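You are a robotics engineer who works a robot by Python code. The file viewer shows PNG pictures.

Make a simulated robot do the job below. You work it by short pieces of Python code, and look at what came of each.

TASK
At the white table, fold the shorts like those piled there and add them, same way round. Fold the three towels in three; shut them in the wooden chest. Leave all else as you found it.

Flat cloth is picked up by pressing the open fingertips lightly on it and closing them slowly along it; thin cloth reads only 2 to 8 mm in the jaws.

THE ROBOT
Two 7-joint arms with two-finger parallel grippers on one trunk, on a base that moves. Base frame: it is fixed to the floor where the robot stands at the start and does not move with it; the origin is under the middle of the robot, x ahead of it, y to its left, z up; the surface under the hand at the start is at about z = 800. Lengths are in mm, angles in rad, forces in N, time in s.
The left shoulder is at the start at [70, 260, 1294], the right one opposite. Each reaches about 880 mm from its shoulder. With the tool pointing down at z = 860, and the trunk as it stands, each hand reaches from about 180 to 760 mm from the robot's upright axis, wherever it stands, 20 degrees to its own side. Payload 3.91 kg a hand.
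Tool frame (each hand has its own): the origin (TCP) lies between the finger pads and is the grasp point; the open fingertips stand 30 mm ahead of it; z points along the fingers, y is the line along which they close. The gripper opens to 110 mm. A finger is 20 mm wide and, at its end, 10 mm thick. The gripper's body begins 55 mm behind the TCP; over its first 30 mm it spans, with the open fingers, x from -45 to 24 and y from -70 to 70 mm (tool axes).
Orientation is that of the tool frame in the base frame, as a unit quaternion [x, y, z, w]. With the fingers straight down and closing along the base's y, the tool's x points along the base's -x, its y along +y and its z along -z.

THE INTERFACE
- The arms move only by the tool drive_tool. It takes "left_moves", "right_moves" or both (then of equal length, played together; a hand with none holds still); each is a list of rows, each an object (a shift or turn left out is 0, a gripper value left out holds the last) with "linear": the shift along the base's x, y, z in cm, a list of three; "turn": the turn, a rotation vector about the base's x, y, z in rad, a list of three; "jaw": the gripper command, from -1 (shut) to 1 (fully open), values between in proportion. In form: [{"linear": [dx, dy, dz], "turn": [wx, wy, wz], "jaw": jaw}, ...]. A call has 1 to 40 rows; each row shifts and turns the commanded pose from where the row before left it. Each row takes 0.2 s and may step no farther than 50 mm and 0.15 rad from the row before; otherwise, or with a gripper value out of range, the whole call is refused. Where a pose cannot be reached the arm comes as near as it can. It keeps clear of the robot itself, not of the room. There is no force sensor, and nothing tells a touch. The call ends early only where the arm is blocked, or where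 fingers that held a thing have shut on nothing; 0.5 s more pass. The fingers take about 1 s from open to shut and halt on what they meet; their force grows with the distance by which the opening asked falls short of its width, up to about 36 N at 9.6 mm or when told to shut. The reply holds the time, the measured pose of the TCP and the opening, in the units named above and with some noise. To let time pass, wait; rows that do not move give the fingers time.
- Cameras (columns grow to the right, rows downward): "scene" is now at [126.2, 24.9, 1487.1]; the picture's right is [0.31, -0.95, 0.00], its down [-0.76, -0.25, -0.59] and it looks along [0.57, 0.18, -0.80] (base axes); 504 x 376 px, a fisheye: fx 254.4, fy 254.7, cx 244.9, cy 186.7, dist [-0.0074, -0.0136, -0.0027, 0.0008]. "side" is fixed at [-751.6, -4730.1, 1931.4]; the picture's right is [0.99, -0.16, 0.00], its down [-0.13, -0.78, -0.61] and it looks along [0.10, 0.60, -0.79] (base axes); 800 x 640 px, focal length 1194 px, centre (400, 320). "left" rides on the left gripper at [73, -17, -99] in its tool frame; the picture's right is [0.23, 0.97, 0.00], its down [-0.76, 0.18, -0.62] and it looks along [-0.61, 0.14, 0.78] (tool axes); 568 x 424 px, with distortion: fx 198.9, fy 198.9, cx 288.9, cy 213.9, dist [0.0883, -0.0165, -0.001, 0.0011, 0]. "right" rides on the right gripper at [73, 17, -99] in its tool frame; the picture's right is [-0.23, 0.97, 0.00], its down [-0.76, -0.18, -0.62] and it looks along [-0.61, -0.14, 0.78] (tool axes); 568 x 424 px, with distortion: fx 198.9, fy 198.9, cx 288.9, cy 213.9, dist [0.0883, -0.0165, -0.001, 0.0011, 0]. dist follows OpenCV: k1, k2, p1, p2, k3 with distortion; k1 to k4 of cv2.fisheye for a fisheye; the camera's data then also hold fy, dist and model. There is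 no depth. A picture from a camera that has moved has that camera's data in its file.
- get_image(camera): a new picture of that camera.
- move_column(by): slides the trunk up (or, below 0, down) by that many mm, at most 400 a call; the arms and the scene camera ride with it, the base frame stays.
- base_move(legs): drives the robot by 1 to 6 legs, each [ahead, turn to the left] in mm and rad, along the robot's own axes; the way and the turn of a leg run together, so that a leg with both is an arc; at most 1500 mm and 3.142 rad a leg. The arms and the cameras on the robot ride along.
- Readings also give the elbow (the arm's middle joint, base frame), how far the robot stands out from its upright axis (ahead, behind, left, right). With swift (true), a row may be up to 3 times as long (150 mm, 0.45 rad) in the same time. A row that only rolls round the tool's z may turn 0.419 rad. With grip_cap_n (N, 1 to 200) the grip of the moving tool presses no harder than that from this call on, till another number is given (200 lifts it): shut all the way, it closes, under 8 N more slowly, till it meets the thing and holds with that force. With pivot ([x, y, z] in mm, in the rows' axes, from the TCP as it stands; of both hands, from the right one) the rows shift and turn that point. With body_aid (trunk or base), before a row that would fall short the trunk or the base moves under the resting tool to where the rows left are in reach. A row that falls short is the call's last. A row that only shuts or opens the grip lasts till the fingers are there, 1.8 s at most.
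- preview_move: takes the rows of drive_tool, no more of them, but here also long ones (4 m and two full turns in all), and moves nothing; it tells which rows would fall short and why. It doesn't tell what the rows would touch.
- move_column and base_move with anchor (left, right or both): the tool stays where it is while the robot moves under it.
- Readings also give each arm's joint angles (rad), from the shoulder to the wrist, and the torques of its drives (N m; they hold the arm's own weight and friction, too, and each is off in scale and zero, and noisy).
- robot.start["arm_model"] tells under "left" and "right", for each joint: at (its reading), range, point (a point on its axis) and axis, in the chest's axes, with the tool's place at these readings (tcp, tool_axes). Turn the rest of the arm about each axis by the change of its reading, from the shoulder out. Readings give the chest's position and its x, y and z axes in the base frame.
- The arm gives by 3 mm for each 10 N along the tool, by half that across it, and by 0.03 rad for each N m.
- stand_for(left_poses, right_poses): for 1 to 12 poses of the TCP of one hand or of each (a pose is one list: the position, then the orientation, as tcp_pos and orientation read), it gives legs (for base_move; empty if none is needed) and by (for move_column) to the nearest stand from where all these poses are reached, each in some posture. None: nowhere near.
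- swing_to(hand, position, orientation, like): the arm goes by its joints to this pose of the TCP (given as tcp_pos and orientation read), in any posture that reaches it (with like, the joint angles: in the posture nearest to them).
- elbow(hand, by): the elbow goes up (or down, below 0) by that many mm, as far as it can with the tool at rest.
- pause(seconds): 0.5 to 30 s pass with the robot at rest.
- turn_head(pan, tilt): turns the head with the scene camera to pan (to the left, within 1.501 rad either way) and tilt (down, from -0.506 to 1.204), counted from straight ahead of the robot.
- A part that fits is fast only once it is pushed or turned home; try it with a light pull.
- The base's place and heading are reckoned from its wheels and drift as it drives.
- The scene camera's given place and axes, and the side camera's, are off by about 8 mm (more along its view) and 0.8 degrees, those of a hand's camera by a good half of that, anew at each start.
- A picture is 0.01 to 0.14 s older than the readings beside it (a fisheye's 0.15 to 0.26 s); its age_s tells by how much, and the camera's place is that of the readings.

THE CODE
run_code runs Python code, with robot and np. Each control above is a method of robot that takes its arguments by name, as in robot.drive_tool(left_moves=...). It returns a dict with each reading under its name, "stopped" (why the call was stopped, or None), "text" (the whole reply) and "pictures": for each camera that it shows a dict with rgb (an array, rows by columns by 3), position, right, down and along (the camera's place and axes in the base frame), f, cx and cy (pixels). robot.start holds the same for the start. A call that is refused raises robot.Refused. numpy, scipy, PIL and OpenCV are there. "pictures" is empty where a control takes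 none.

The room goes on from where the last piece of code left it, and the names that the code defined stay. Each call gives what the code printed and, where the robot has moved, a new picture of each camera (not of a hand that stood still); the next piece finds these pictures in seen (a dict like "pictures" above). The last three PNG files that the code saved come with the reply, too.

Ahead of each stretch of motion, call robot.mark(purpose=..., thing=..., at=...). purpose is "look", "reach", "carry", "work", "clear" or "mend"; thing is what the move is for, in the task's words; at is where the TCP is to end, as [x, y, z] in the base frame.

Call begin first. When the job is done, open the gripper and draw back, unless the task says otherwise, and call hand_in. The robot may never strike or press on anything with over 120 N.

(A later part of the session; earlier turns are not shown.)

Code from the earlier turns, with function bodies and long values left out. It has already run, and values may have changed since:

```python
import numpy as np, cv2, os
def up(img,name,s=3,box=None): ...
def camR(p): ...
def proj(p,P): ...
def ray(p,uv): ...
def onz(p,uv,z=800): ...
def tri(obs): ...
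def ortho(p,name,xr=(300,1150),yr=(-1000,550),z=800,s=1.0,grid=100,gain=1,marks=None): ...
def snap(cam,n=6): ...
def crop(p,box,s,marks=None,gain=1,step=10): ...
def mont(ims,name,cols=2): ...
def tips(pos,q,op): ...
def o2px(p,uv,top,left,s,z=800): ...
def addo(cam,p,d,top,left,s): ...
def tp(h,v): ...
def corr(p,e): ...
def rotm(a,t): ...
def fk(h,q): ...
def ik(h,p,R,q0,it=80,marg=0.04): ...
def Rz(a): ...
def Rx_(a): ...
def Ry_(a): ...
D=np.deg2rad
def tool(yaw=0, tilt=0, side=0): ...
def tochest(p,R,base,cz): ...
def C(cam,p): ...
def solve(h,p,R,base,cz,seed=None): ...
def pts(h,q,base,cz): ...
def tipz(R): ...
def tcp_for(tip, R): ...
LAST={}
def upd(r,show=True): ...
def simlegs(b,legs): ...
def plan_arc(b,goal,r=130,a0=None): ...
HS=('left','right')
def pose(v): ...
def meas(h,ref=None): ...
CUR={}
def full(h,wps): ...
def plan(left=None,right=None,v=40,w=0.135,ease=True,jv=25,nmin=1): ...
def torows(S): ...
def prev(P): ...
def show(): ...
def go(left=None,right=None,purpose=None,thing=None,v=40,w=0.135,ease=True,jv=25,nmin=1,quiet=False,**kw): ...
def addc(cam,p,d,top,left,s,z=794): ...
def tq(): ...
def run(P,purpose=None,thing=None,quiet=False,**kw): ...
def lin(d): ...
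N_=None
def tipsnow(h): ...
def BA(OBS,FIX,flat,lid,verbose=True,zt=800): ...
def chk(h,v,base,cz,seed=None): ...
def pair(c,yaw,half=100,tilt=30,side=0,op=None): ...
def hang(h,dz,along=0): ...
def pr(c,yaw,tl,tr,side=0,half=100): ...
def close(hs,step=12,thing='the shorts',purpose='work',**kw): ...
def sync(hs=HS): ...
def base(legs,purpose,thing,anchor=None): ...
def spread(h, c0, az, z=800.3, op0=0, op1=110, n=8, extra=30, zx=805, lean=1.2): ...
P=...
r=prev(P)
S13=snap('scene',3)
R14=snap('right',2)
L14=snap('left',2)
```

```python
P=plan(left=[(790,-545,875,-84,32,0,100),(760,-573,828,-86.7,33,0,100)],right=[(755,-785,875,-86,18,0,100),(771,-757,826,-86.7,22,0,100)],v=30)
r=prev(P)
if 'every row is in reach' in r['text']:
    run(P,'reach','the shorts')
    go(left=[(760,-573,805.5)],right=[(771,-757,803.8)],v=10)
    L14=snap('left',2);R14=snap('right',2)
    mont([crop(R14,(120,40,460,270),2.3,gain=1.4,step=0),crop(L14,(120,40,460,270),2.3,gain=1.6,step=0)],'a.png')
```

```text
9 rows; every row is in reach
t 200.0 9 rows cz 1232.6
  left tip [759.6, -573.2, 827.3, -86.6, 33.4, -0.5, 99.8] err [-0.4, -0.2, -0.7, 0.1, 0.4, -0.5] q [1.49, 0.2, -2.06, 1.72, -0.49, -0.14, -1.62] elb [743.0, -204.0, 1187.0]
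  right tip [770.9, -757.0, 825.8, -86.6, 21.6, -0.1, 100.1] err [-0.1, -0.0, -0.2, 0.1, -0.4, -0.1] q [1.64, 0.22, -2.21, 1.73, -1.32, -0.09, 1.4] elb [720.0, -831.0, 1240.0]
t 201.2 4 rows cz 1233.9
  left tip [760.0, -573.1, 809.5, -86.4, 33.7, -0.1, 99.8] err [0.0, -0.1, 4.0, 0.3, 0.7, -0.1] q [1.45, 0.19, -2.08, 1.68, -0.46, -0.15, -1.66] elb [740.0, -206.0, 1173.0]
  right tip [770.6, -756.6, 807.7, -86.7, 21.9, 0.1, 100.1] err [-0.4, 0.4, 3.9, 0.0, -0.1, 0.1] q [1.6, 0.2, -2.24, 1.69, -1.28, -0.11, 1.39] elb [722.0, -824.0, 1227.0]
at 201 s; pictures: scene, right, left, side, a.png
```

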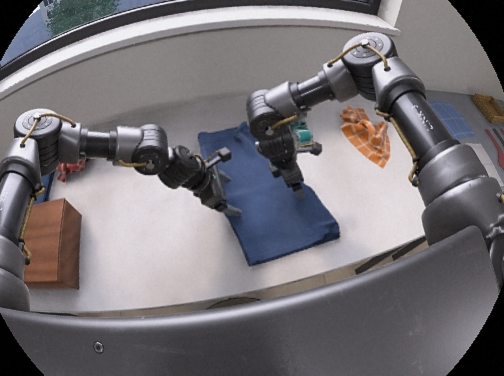

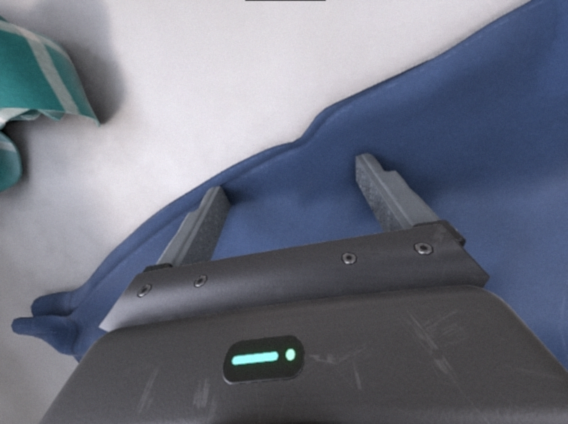

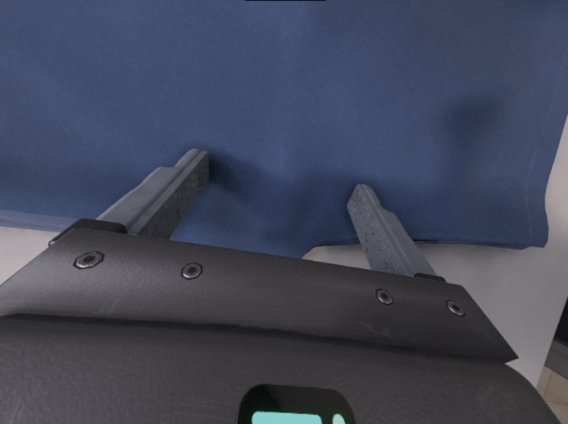

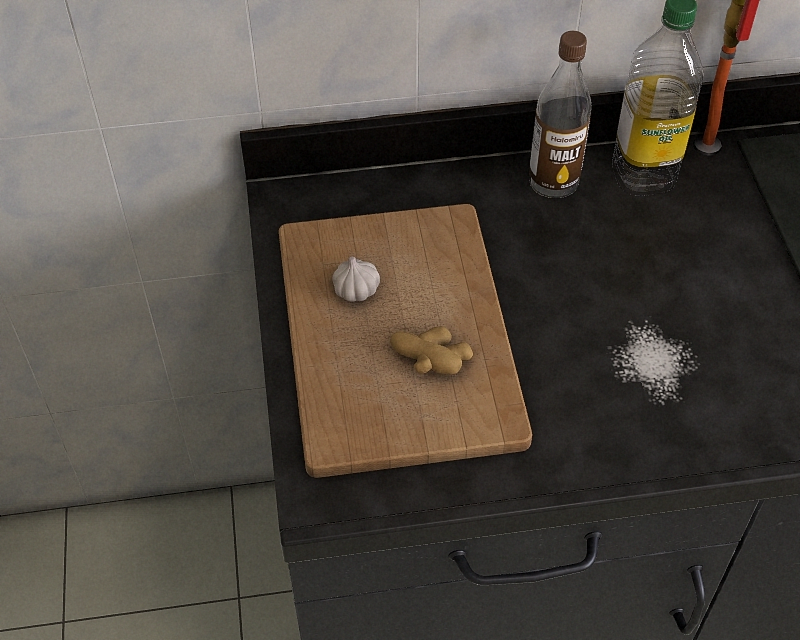

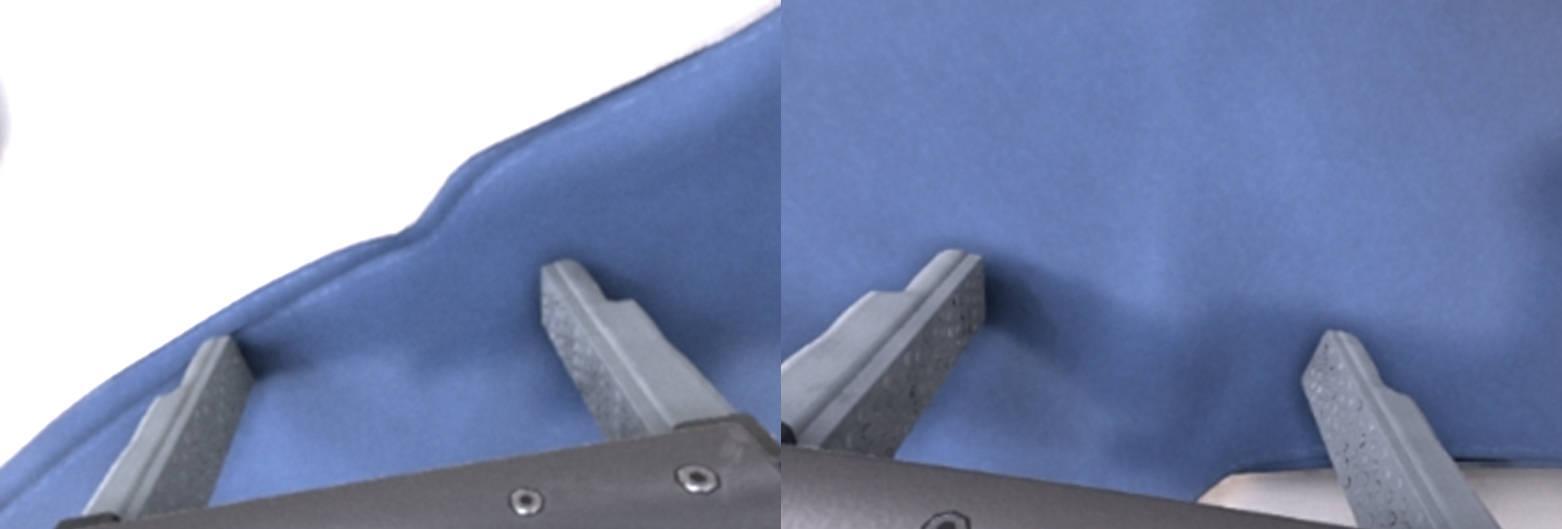

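```python
ops=[90,80,68,56,44,32]
run(lin({h:[(N_,)*6+(o,) for o in ops] for h in HS}),'work','the shorts')
L14=snap('left',2);R14=snap('right',2); S14=snap('scene',3)
mont([crop(R14,(170,60,400,270),3.4,gain=1.4,step=0),crop(L14,(170,60,400,270),3.4,gain=1.6,step=0)],'a.png')
ortho(C('scene',S14),'b.png',xr=(500,1100),yr=(-950,-400),z=804,s=2,grid=50,gain=1.4)
```

```text
t 204.9 6 rows cz 1233.5
  left tip [759.3, -573.6, 809.7, -86.5, 33.8, 0.0, 31.8] err [-0.7, -0.6, 4.2, 0.2, 0.8, 0.0] q [1.45, 0.19, -2.07, 1.69, -0.46, -0.15, -1.67] elb [740.0, -206.0, 1172.0]
  right tip [770.2, -756.2, 807.7, -86.6, 22.1, 0.2, 32.9] err [-0.8, 0.8, 3.9, 0.1, 0.1, 0.2] q [1.6, 0.2, -2.24, 1.69, -1.29, -0.12, 1.4] elb [722.0, -824.0, 1227.0]
at 205 s; pictures: scene, right, left, side, a.png, b.png
```

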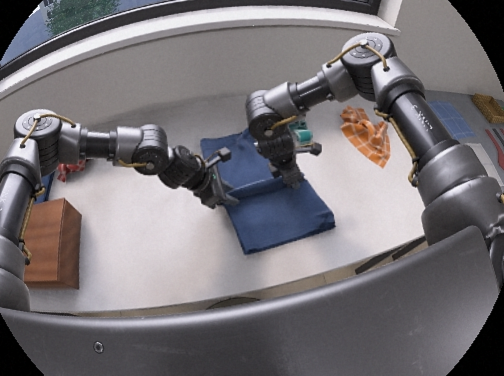

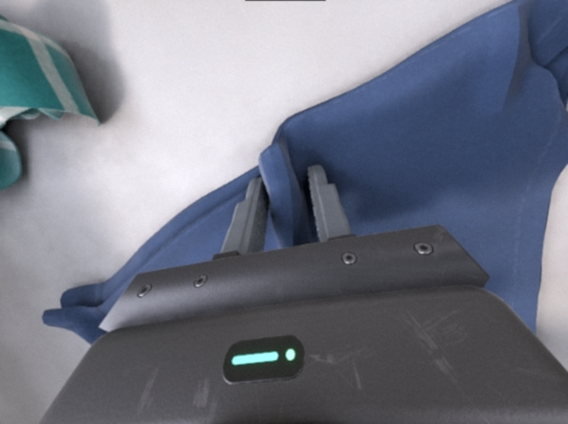

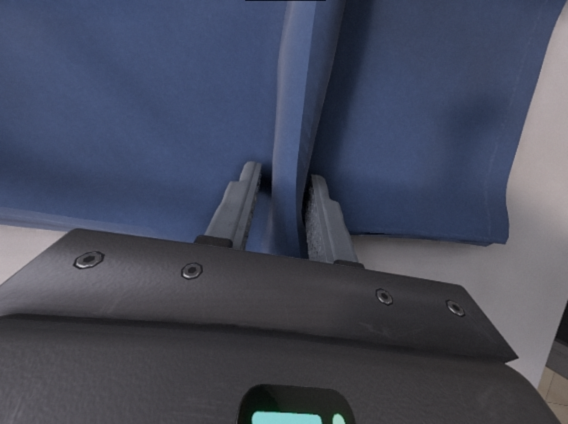

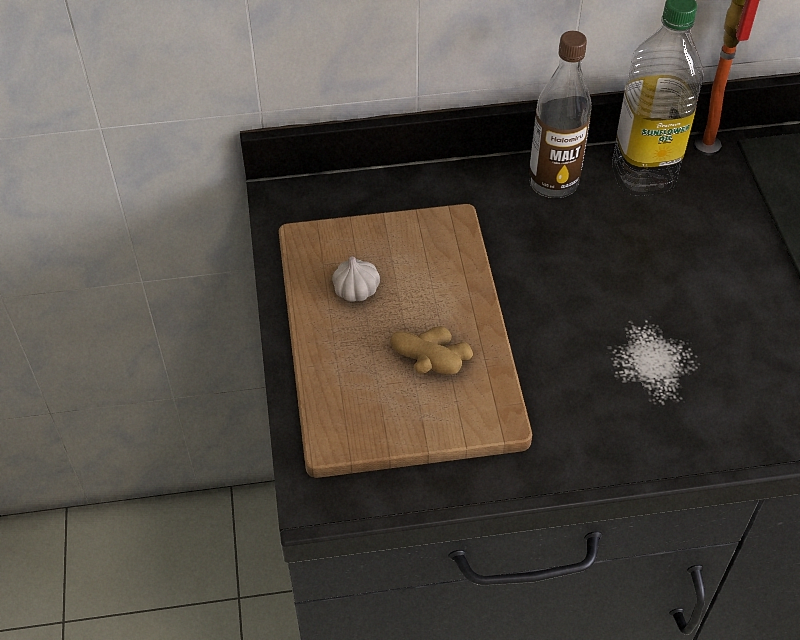

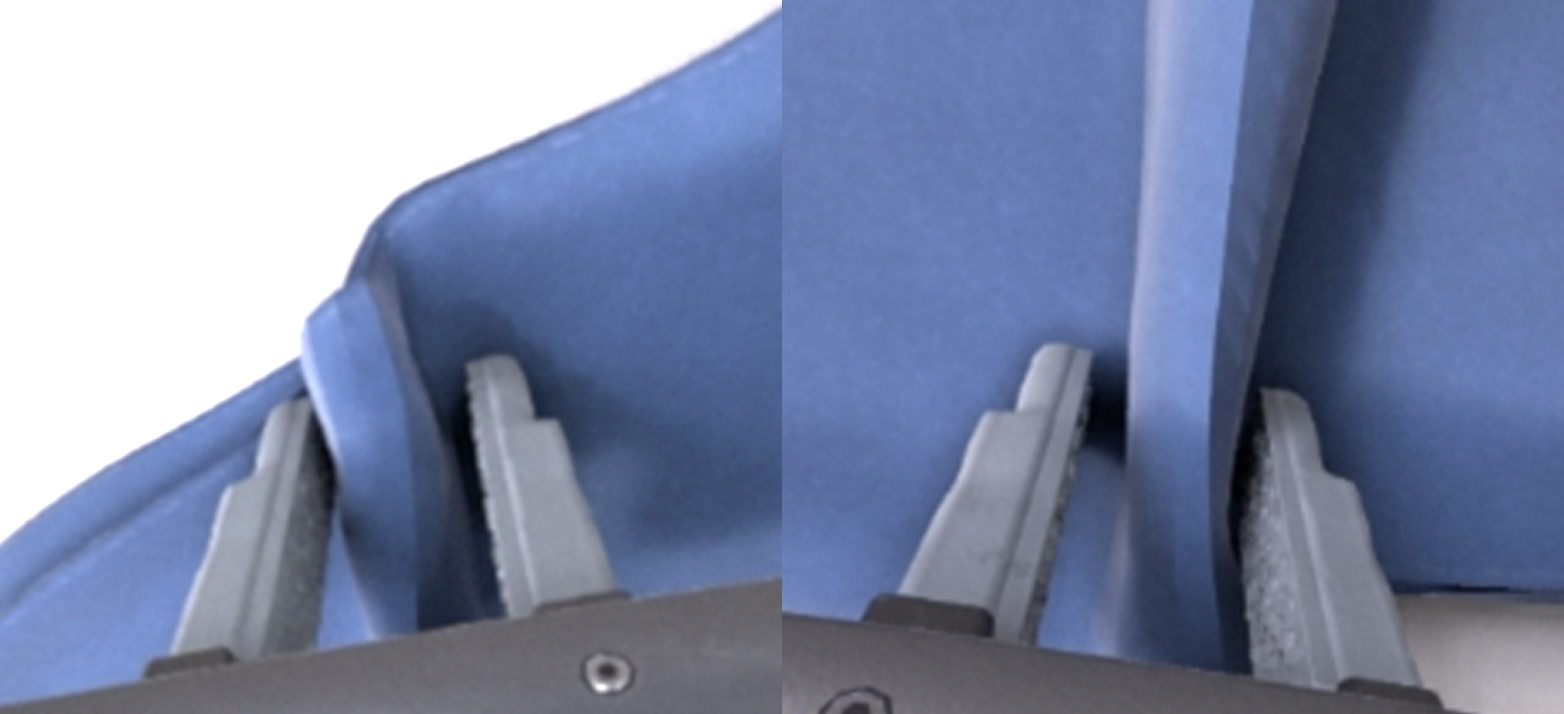

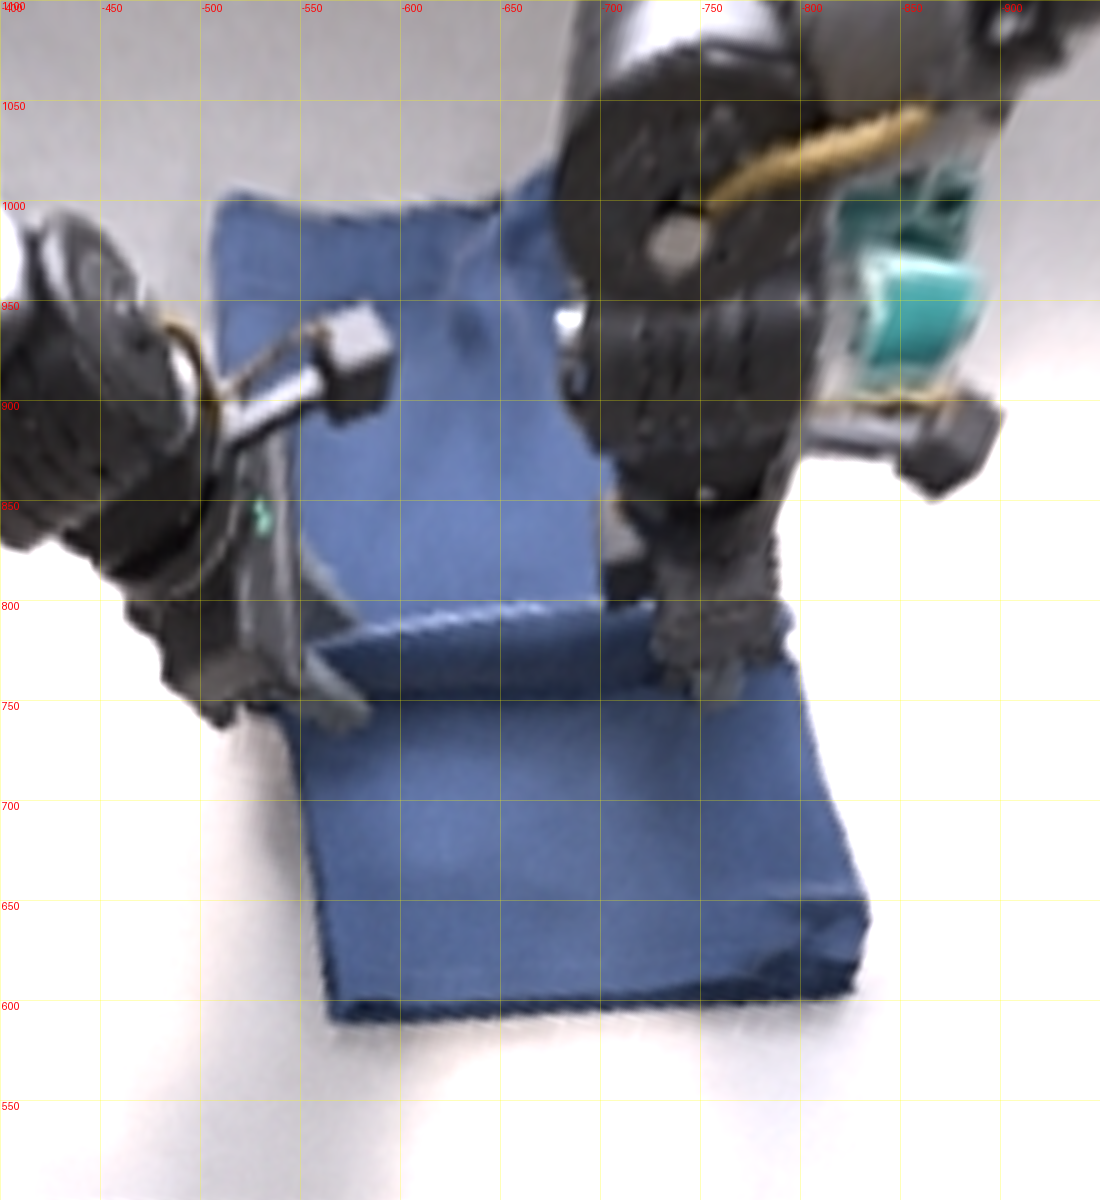

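```python
run(lin({h:[(N_,)*6+(o,) for o in (20,0)] for h in HS}),'work','the shorts')
robot.mark(purpose='carry',thing='the shorts',at=[760,-557,890])
for h in HS: CUR[h][6]=0
go(left=[(760,-573,900)],right=[(771,-756,899)],v=18,purpose='carry',thing='the shorts')
L14=snap('left',2);R14=snap('right',2)
mont([crop(R14,(170,60,400,270),3.4,gain=1.4,step=0),crop(L14,(170,60,400,270),3.4,gain=1.6,step=0)],'a.png')
```

```text
t 210.7 2 rows cz 1233.5
  left tip [758.7, -573.5, 810.6, -86.7, 33.9, -0.2, 9.1] err [-1.3, -0.5, 5.1, 0.0, 0.9, -0.2] q [1.45, 0.2, -2.07, 1.69, -0.46, -0.15, -1.67] elb [740.0, -206.0, 1172.0]
  right tip [770.6, -755.3, 808.6, -86.5, 22.1, 0.4, 9.4] err [-0.4, 1.7, 4.8, 0.2, 0.1, 0.4] q [1.6, 0.2, -2.24, 1.69, -1.29, -0.12, 1.4] elb [722.0, -823.0, 1227.0]
t 212.7 7 rows cz 1233.1
  left tip [760.1, -573.3, 899.1, -86.5, 33.3, -0.3, 8.4] err [0.1, -0.3, -0.9, 0.2, 0.3, -0.3] q [1.64, 0.22, -2.01, 1.83, -0.56, -0.1, -1.49] elb [744.0, -198.0, 1245.0]
  right tip [771.0, -756.1, 898.8, -86.4, 22.0, 0.1, 7.7] err [-0.0, -0.1, -0.2, 0.3, 0.0, 0.1] q [1.84, 0.21, -2.26, 1.86, -1.28, 0.05, 1.47] elb [712.0, -826.0, 1315.0]
at 213 s; pictures: scene, right, left, side, a.png
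```

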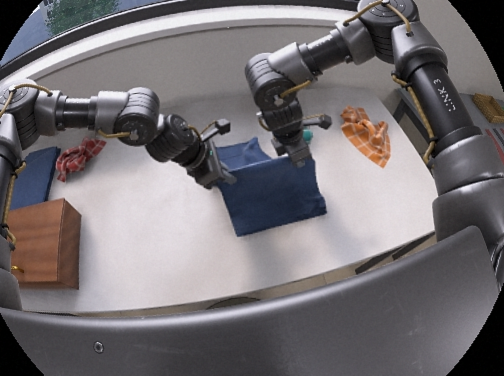

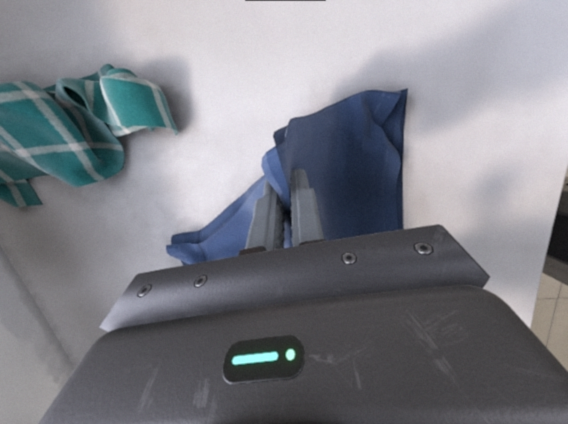

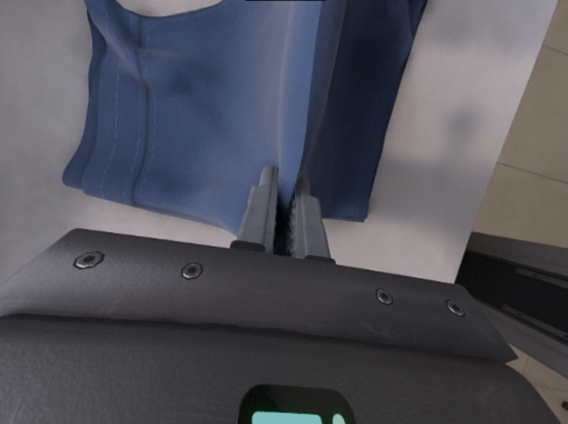

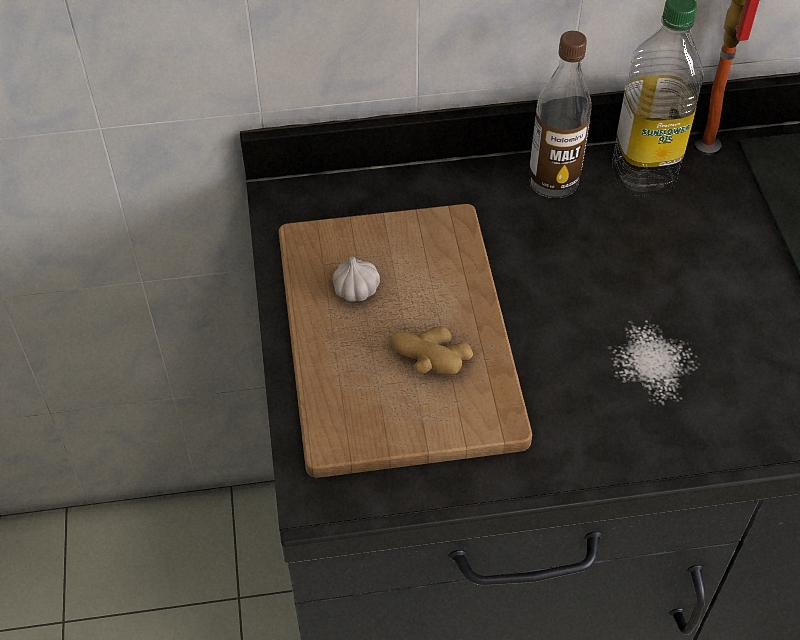

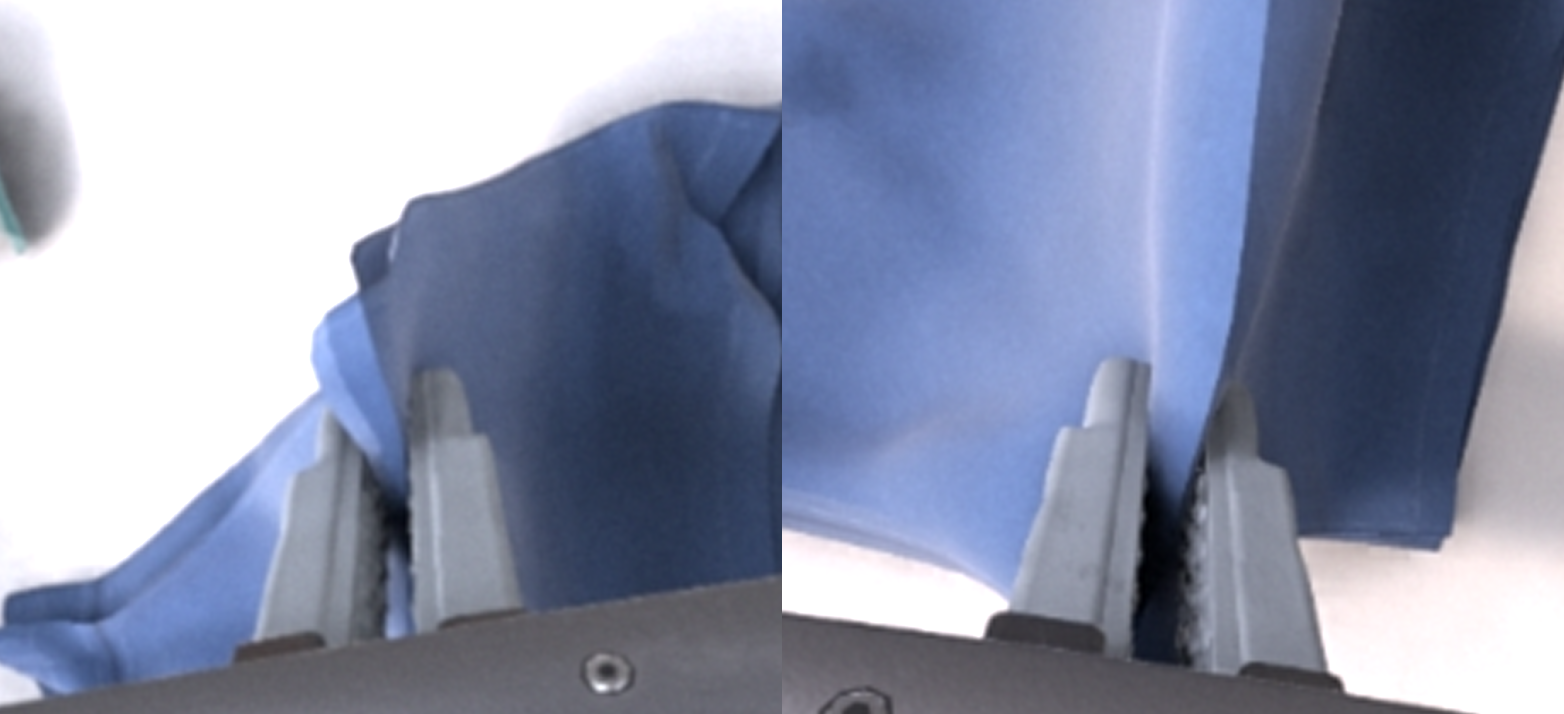

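```python
robot.mark(purpose='carry',thing='the shorts',at=[760,-557,985])
upd(robot.move_column(by=60),False); sync()
W=[pr((766,-664.5,1060),-86.6,33,22,0,91.7)]
W+=[pr((766+(880-766)*t,-664.5+(664.5-520)*t,1075+115*t),-86.6+69.6*t,33,22+3*t,0,91.7) for t in np.linspace(0,1,6)[1:]]
P=plan(left=[w[0] for w in W],right=[w[1] for w in W],v=28,w=0.085)
r=prev(P)
if 'every row is in reach' in r['text']:
    run(P,'carry','the shorts')
    S15=snap('scene',1); crop(S15,(110,20,270,220),6,gain=2.0,step=0).save('a.png')
```

```text
20 rows; every row is in reach
t 219.2 20 rows cz 1294.5
  left tip [792.0, -493.1, 1191.2, -17.1, 32.9, 0.0, 8.4] err [-0.3, 0.1, 1.2, -0.1, -0.1, 0.0] q [2.27, 0.12, -1.84, 2.12, -1.15, -0.07, 0.18] elb [663.0, -232.0, 1532.0]
  right tip [967.5, -546.1, 1190.8, -17.4, 24.8, 0.3, 7.0] err [-0.2, 0.7, 0.8, -0.4, -0.2, 0.3] q [2.16, -0.2, -2.22, 1.09, -1.13, 0.42, -0.01] elb [667.0, -672.0, 1481.0]
at 219 s; pictures: scene, right, left, side, a.png
```

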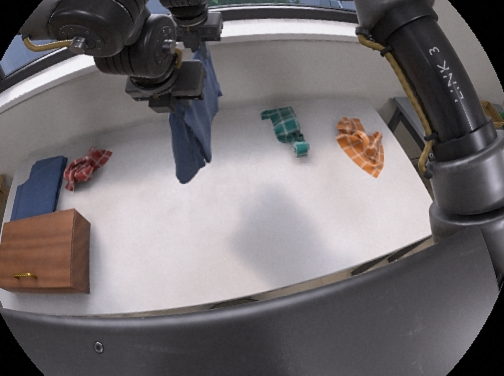

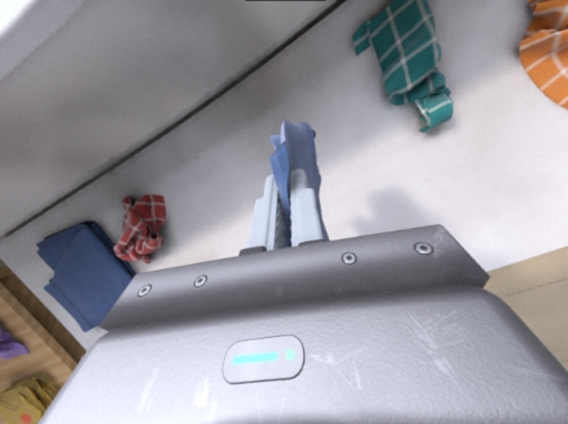

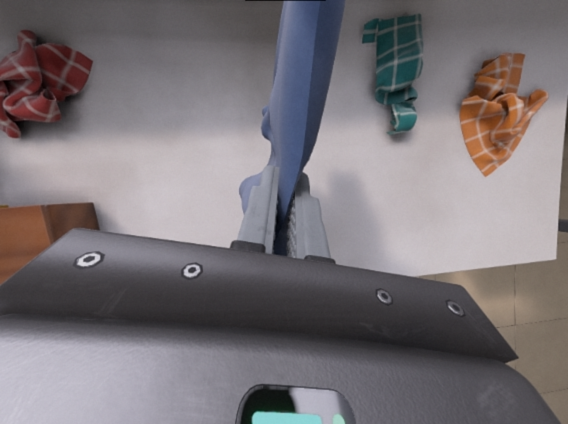

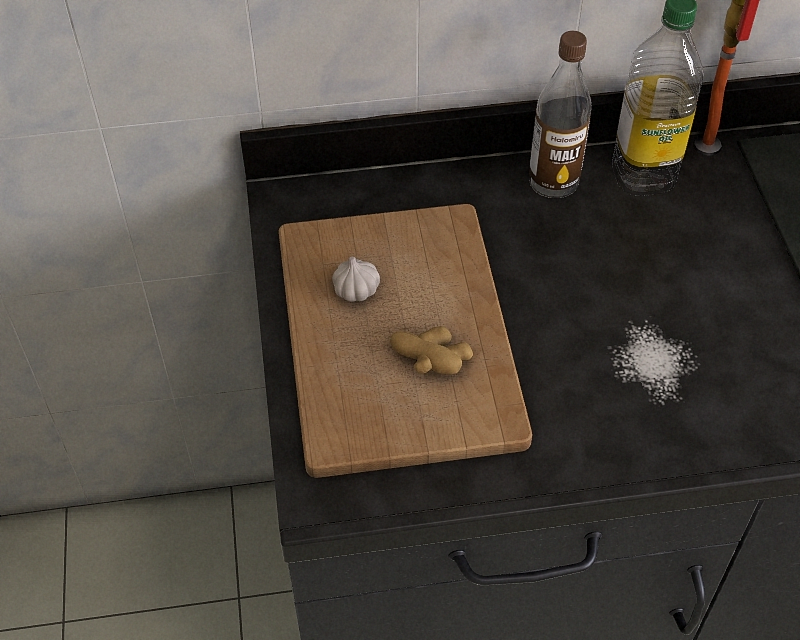

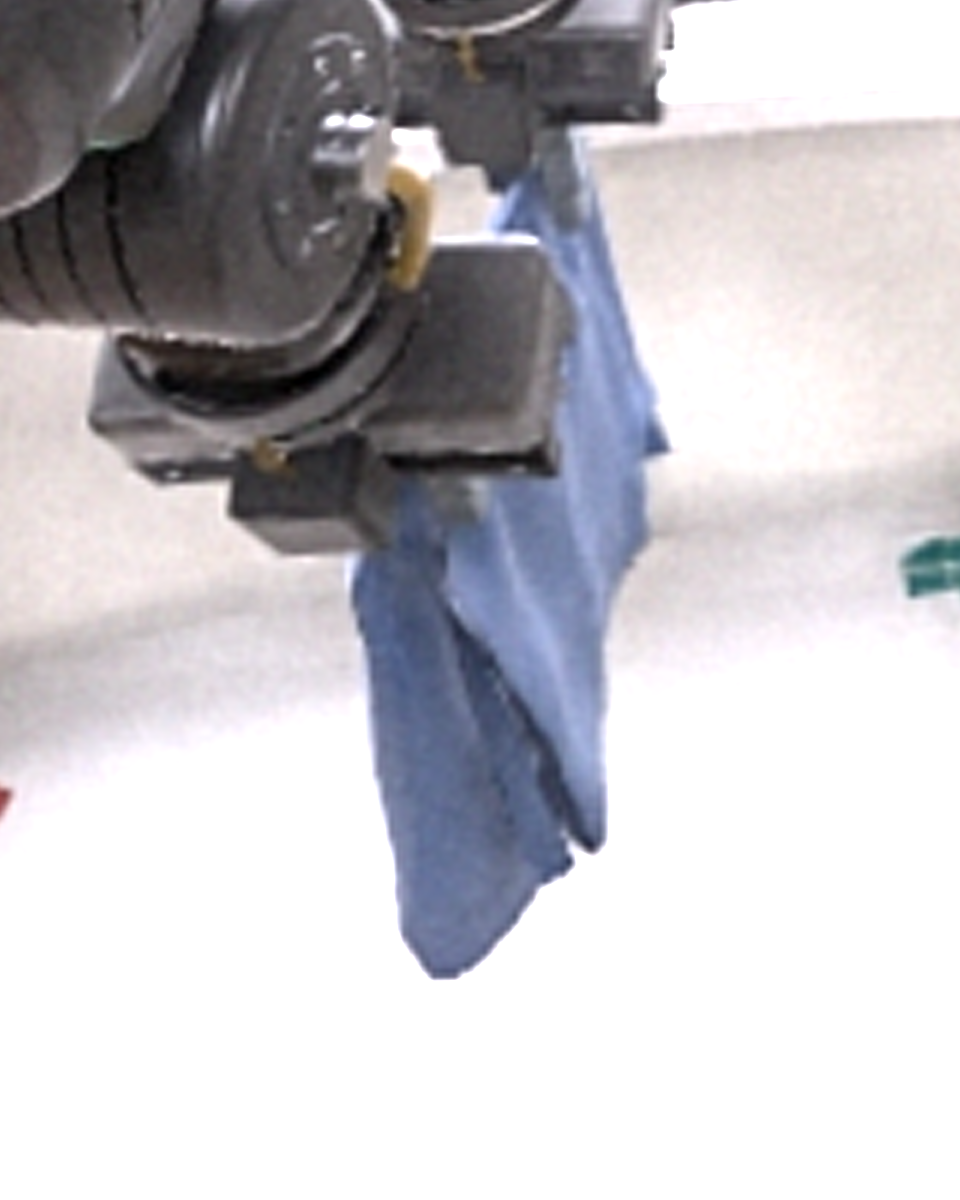

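```python
for hd,bx,by in[(13,355,95),(15,355,75),(17,350,65),(20,345,50)]:
    bs=(bx,by,D(hd)); print(bs[:2],hd,[(lambda c:(c[0],c[1][1],c[1][3]))(chk(h,v,bs,1294)) for h,v in[('right',(1088,390,1070,0,30,32)),('right',(1088,313,978,0,30,32)),('left',(905,117,840,0,33,20)),('left',(905,117,840,0,33,30)),('right',(1088,117,840,0,28,30))]])
b=LAST['robot x, y, heading']
legs=plan_arc(b,np.array([352,80,D(15)]),r=50); print(legs)
base(legs,'carry','the shorts'); show()
S15=snap('scene',1); L15=snap('left',1); R15=snap('right',1)
ortho(C('scene',S15),'a.png',xr=(450,1250),yr=(-250,550),z=818,s=1.5,grid=50,gain=1.6)
ortho(C('right',R15),'b.png',xr=(800,1250),yr=(-50,500),z=818,s=2.2,grid=50,gain=1.6)
ortho(C('left',L15),'c.png',xr=(750,1250),yr=(-50,500),z=818,s=2.2,grid=50,gain=1.8)
```

```text
(355, 95) 13 [(0, -0.28, 0.52), (0, 0.01, 0.94), (0, -0.36, 0.95), (0, -0.36, 0.93), (0, 0.43, 1.19)]
(355, 75) 15 [(0, -0.31, 0.43), (0, 0.0, 0.92), (0, -0.36, 0.98), (0, -0.36, 0.92), (0, 0.44, 1.21)]
(350, 65) 17 [(0, -0.3, 0.4), (0, 0.02, 0.91), (0, -0.36, 0.97), (0, -0.36, 0.93), (0, 0.46, 1.21)]
(345, 50) 20 [(0, -0.27, 0.4), (0, 0.06, 0.92), (0, -0.36, 0.96), (0, -0.36, 0.94), (0, 0.5, 1.23)]
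[[0.0, 1.5612253259308002], [532.6088892791927, 0.0], [63.12129690658254, -1.262425938131651]]
t 229.8 base [362.3, 97.3, 0.251] stopped None []
  left tip [848.3, 241.3, 1191.5, -0.6, 32.9, 0.1, 8.0] err [0.0, 0.0, 0.0, -0.0, 0.0, 0.0] q [2.27, 0.12, -1.84, 2.12, -1.15, -0.07, 0.18] elb [653.0, 454.0, 1532.0]
  right tip [1032.8, 239.2, 1190.8, -0.9, 25.0, 0.2, 7.0] err [0.0, 0.0, 0.0, -0.0, 0.0, 0.0] q [2.15, -0.2, -2.22, 1.09, -1.13, 0.42, -0.02] elb [781.0, 33.0, 1481.0]
at 230 s; pictures: scene, right, left, side, a.png, b.png, c.png
```

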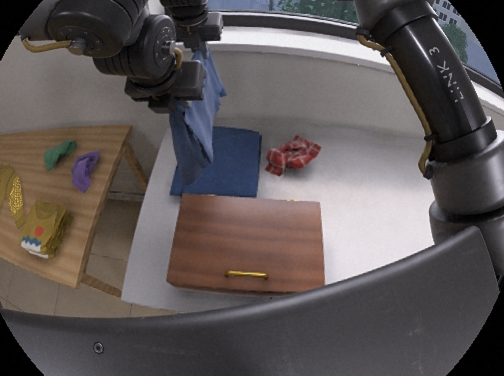

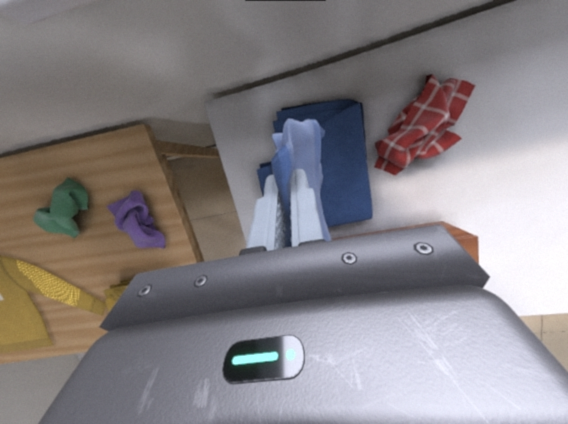

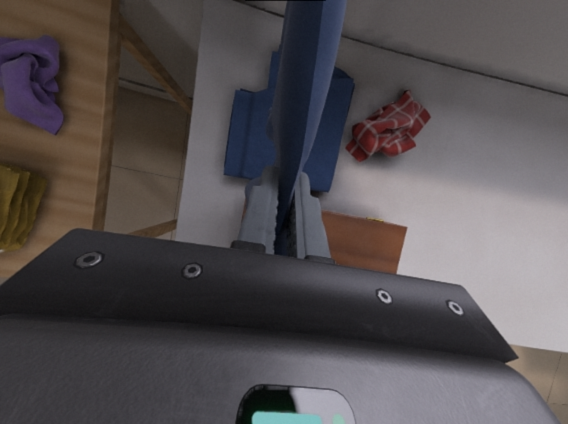

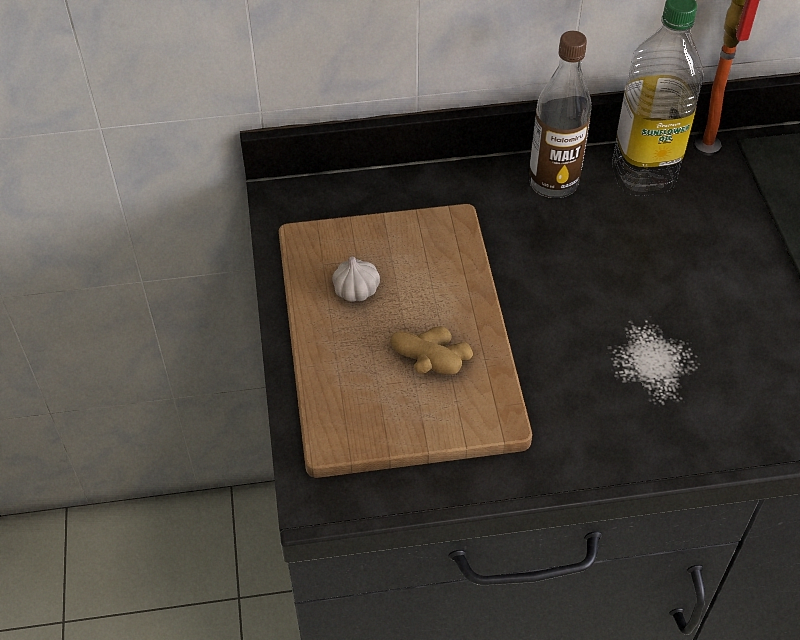

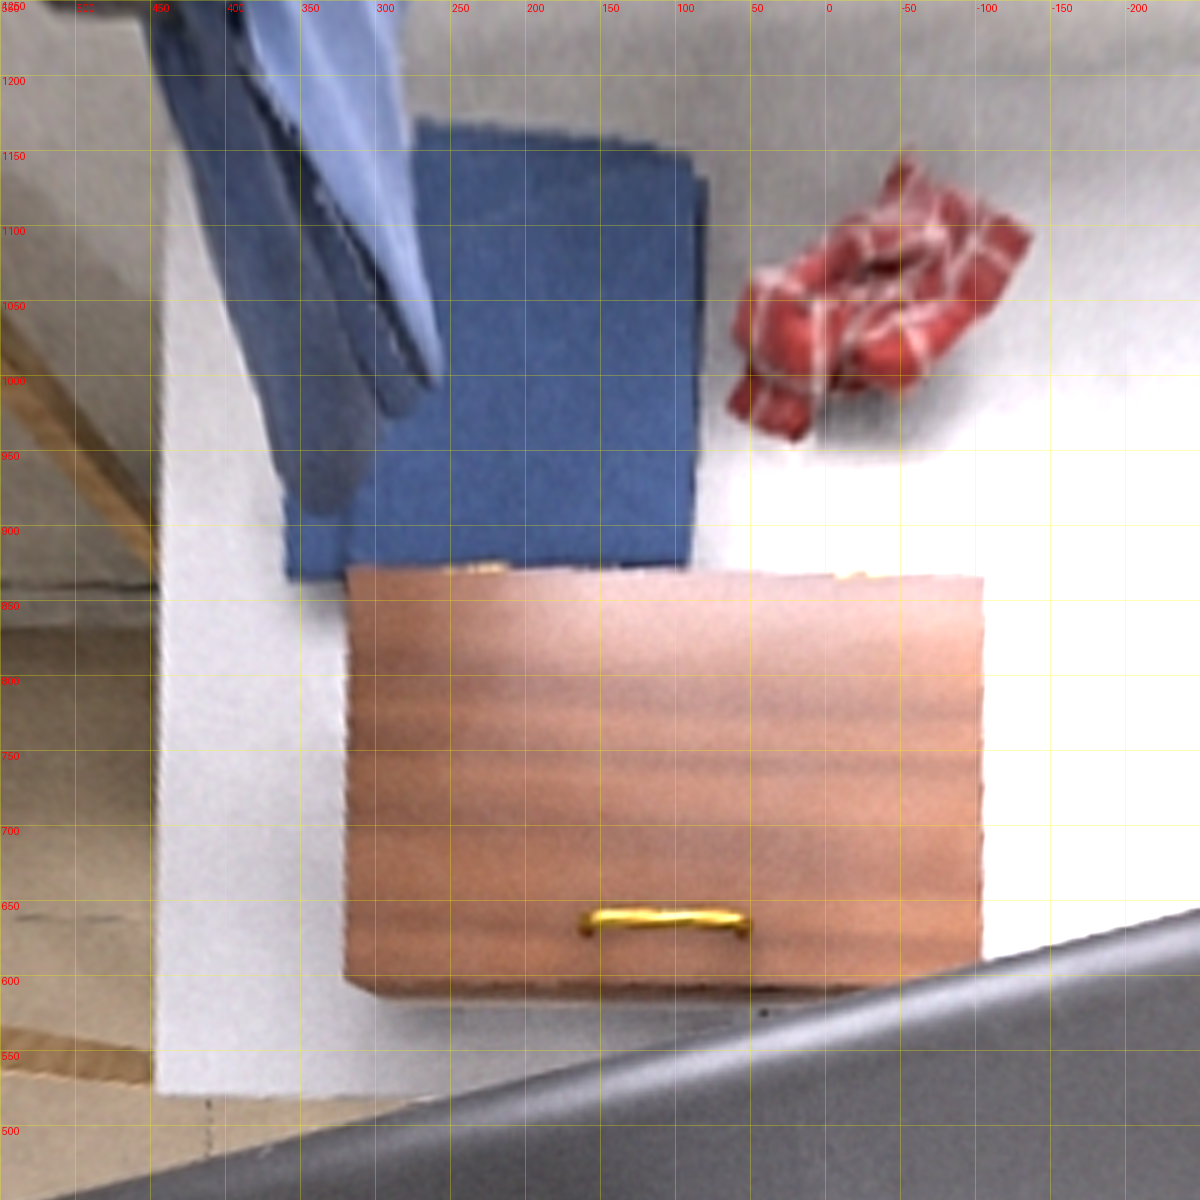

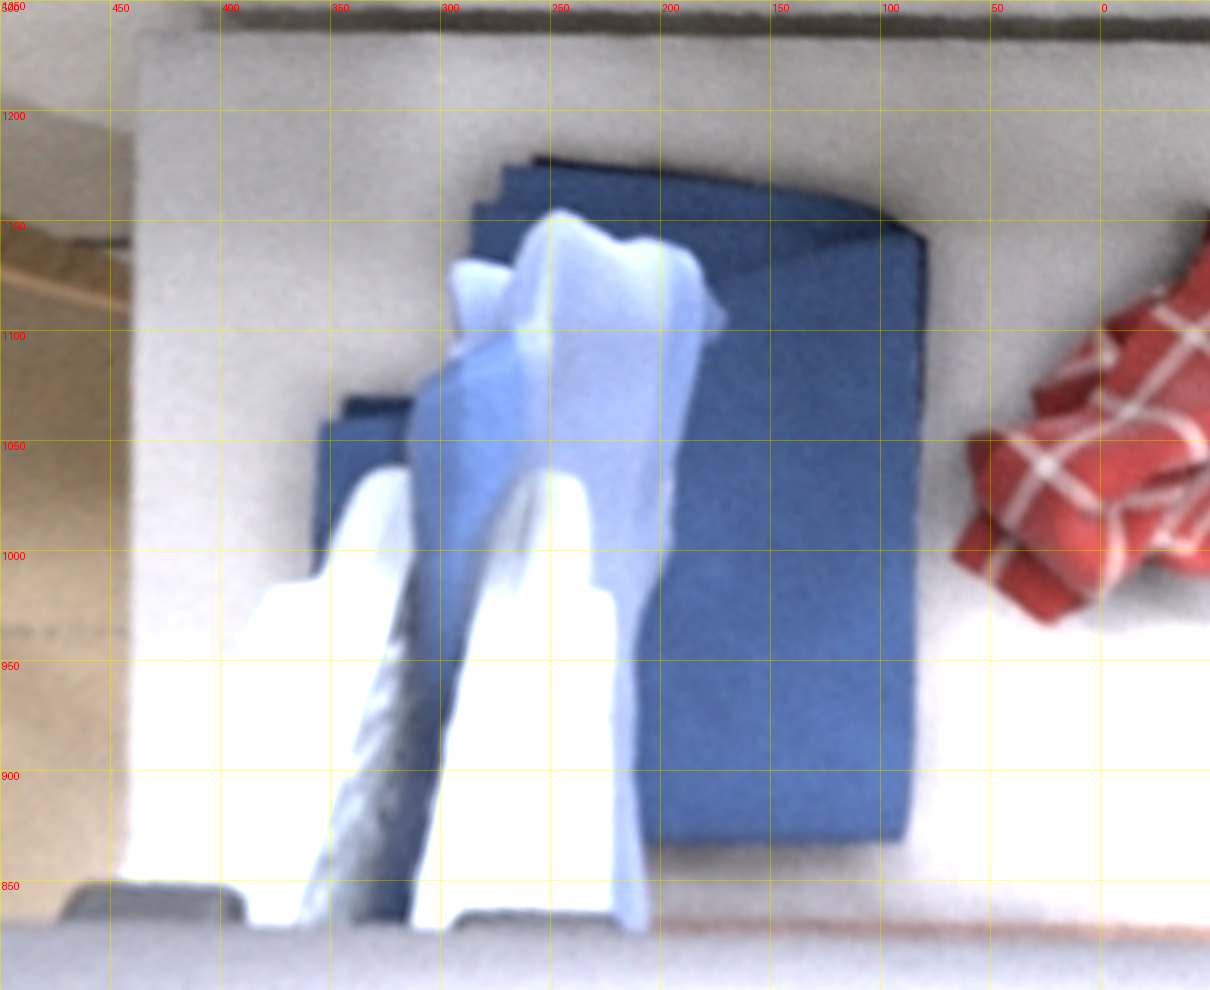

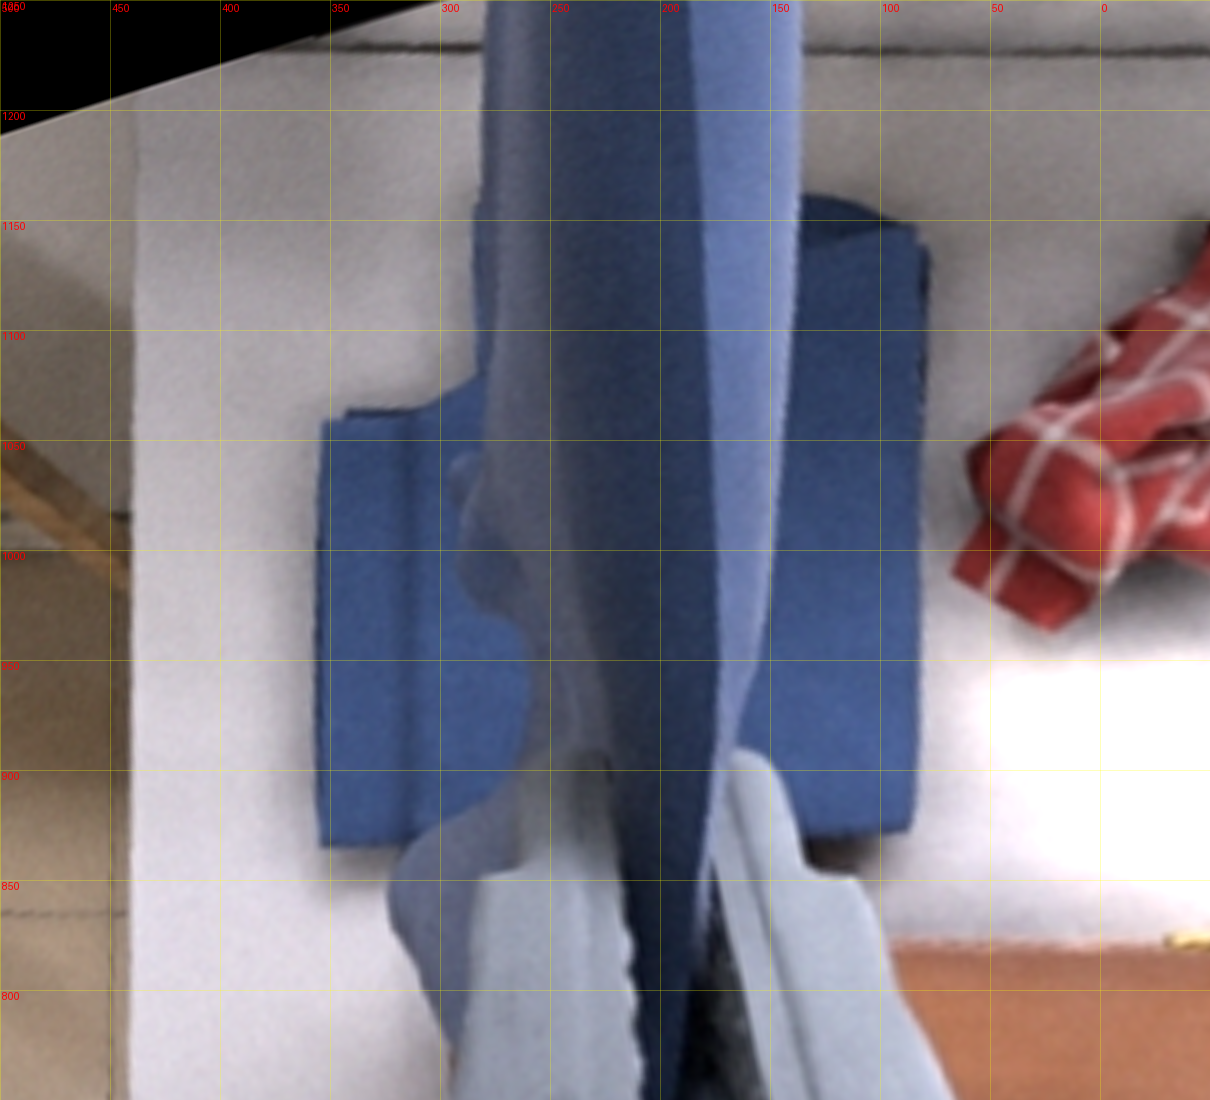

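```python
import inspect
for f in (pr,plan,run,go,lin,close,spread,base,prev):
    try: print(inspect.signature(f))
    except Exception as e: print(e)
print(CUR)
wl=[];wr=[]
for (y,z,side,tl,tr) in [(405,1075,30,33,28),(324,978,28,33,29),(226,885,25,33,30),(128,840,22,33,30)]:
    a=pr((1013,y,z),0,tl,tr,side,91.7)
    print(a)
```

```text
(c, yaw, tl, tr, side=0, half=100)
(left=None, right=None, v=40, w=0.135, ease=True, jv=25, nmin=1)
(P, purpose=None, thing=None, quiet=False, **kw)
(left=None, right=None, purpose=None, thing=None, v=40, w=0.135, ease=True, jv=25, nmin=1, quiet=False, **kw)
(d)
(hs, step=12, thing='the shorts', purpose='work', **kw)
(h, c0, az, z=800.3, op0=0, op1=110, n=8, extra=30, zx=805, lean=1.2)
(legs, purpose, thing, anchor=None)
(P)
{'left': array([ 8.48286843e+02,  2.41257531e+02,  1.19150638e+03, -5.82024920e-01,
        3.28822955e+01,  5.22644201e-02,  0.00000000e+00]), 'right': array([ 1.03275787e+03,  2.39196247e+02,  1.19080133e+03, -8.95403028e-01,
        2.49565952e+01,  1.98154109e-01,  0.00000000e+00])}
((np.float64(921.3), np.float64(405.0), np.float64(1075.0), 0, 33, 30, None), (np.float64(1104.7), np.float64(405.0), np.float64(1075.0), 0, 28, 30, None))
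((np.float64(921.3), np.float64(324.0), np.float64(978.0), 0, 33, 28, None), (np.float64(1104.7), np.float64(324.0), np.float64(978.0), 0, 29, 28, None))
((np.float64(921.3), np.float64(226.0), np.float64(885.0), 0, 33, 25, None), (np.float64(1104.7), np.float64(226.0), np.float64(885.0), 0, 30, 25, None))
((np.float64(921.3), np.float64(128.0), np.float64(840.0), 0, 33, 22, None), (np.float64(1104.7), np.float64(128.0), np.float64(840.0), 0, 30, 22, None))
at 230 s; pictures: none, as the robot has not moved
```

```python
wl=[];wr=[]
for (y,z,side,tl,tr) in [(405,1075,30,33,28),(324,978,30,33,29),(226,885,28,33,30),(128,840,25,33,30)]:
    a=pr((1013,y,z),0,tl,tr,side,91.7)
    wl.append(a[0]);wr.append(a[1])
P=plan(left=wl,right=wr,v=35)
r=prev(P)
print(r['text'][:1500])
print({k:len(v) if hasattr(v,'__len__') else v for k,v in P.items()} if isinstance(P,dict) else type(P))
```

```text
19 rows; left hand would fall short: row 17, 18, 19 (row 17: the arm would meet the robot's body; short by 4.0 mm and 0.0 rad; another posture of the arm reaches the last pose; with body_aid the robot looks for a place from which the rows are in reach)
left hand would fall short: row 17, 18, 19 (row 17: the arm would meet the robot's body; short by 4.0 mm and 0.0 rad; another posture of the arm reaches the last pose; with body_aid the robot looks for a place from which the rows are in reach)
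{'left': 20, 'right': 20}
at 231 s; pictures: scene, side
```

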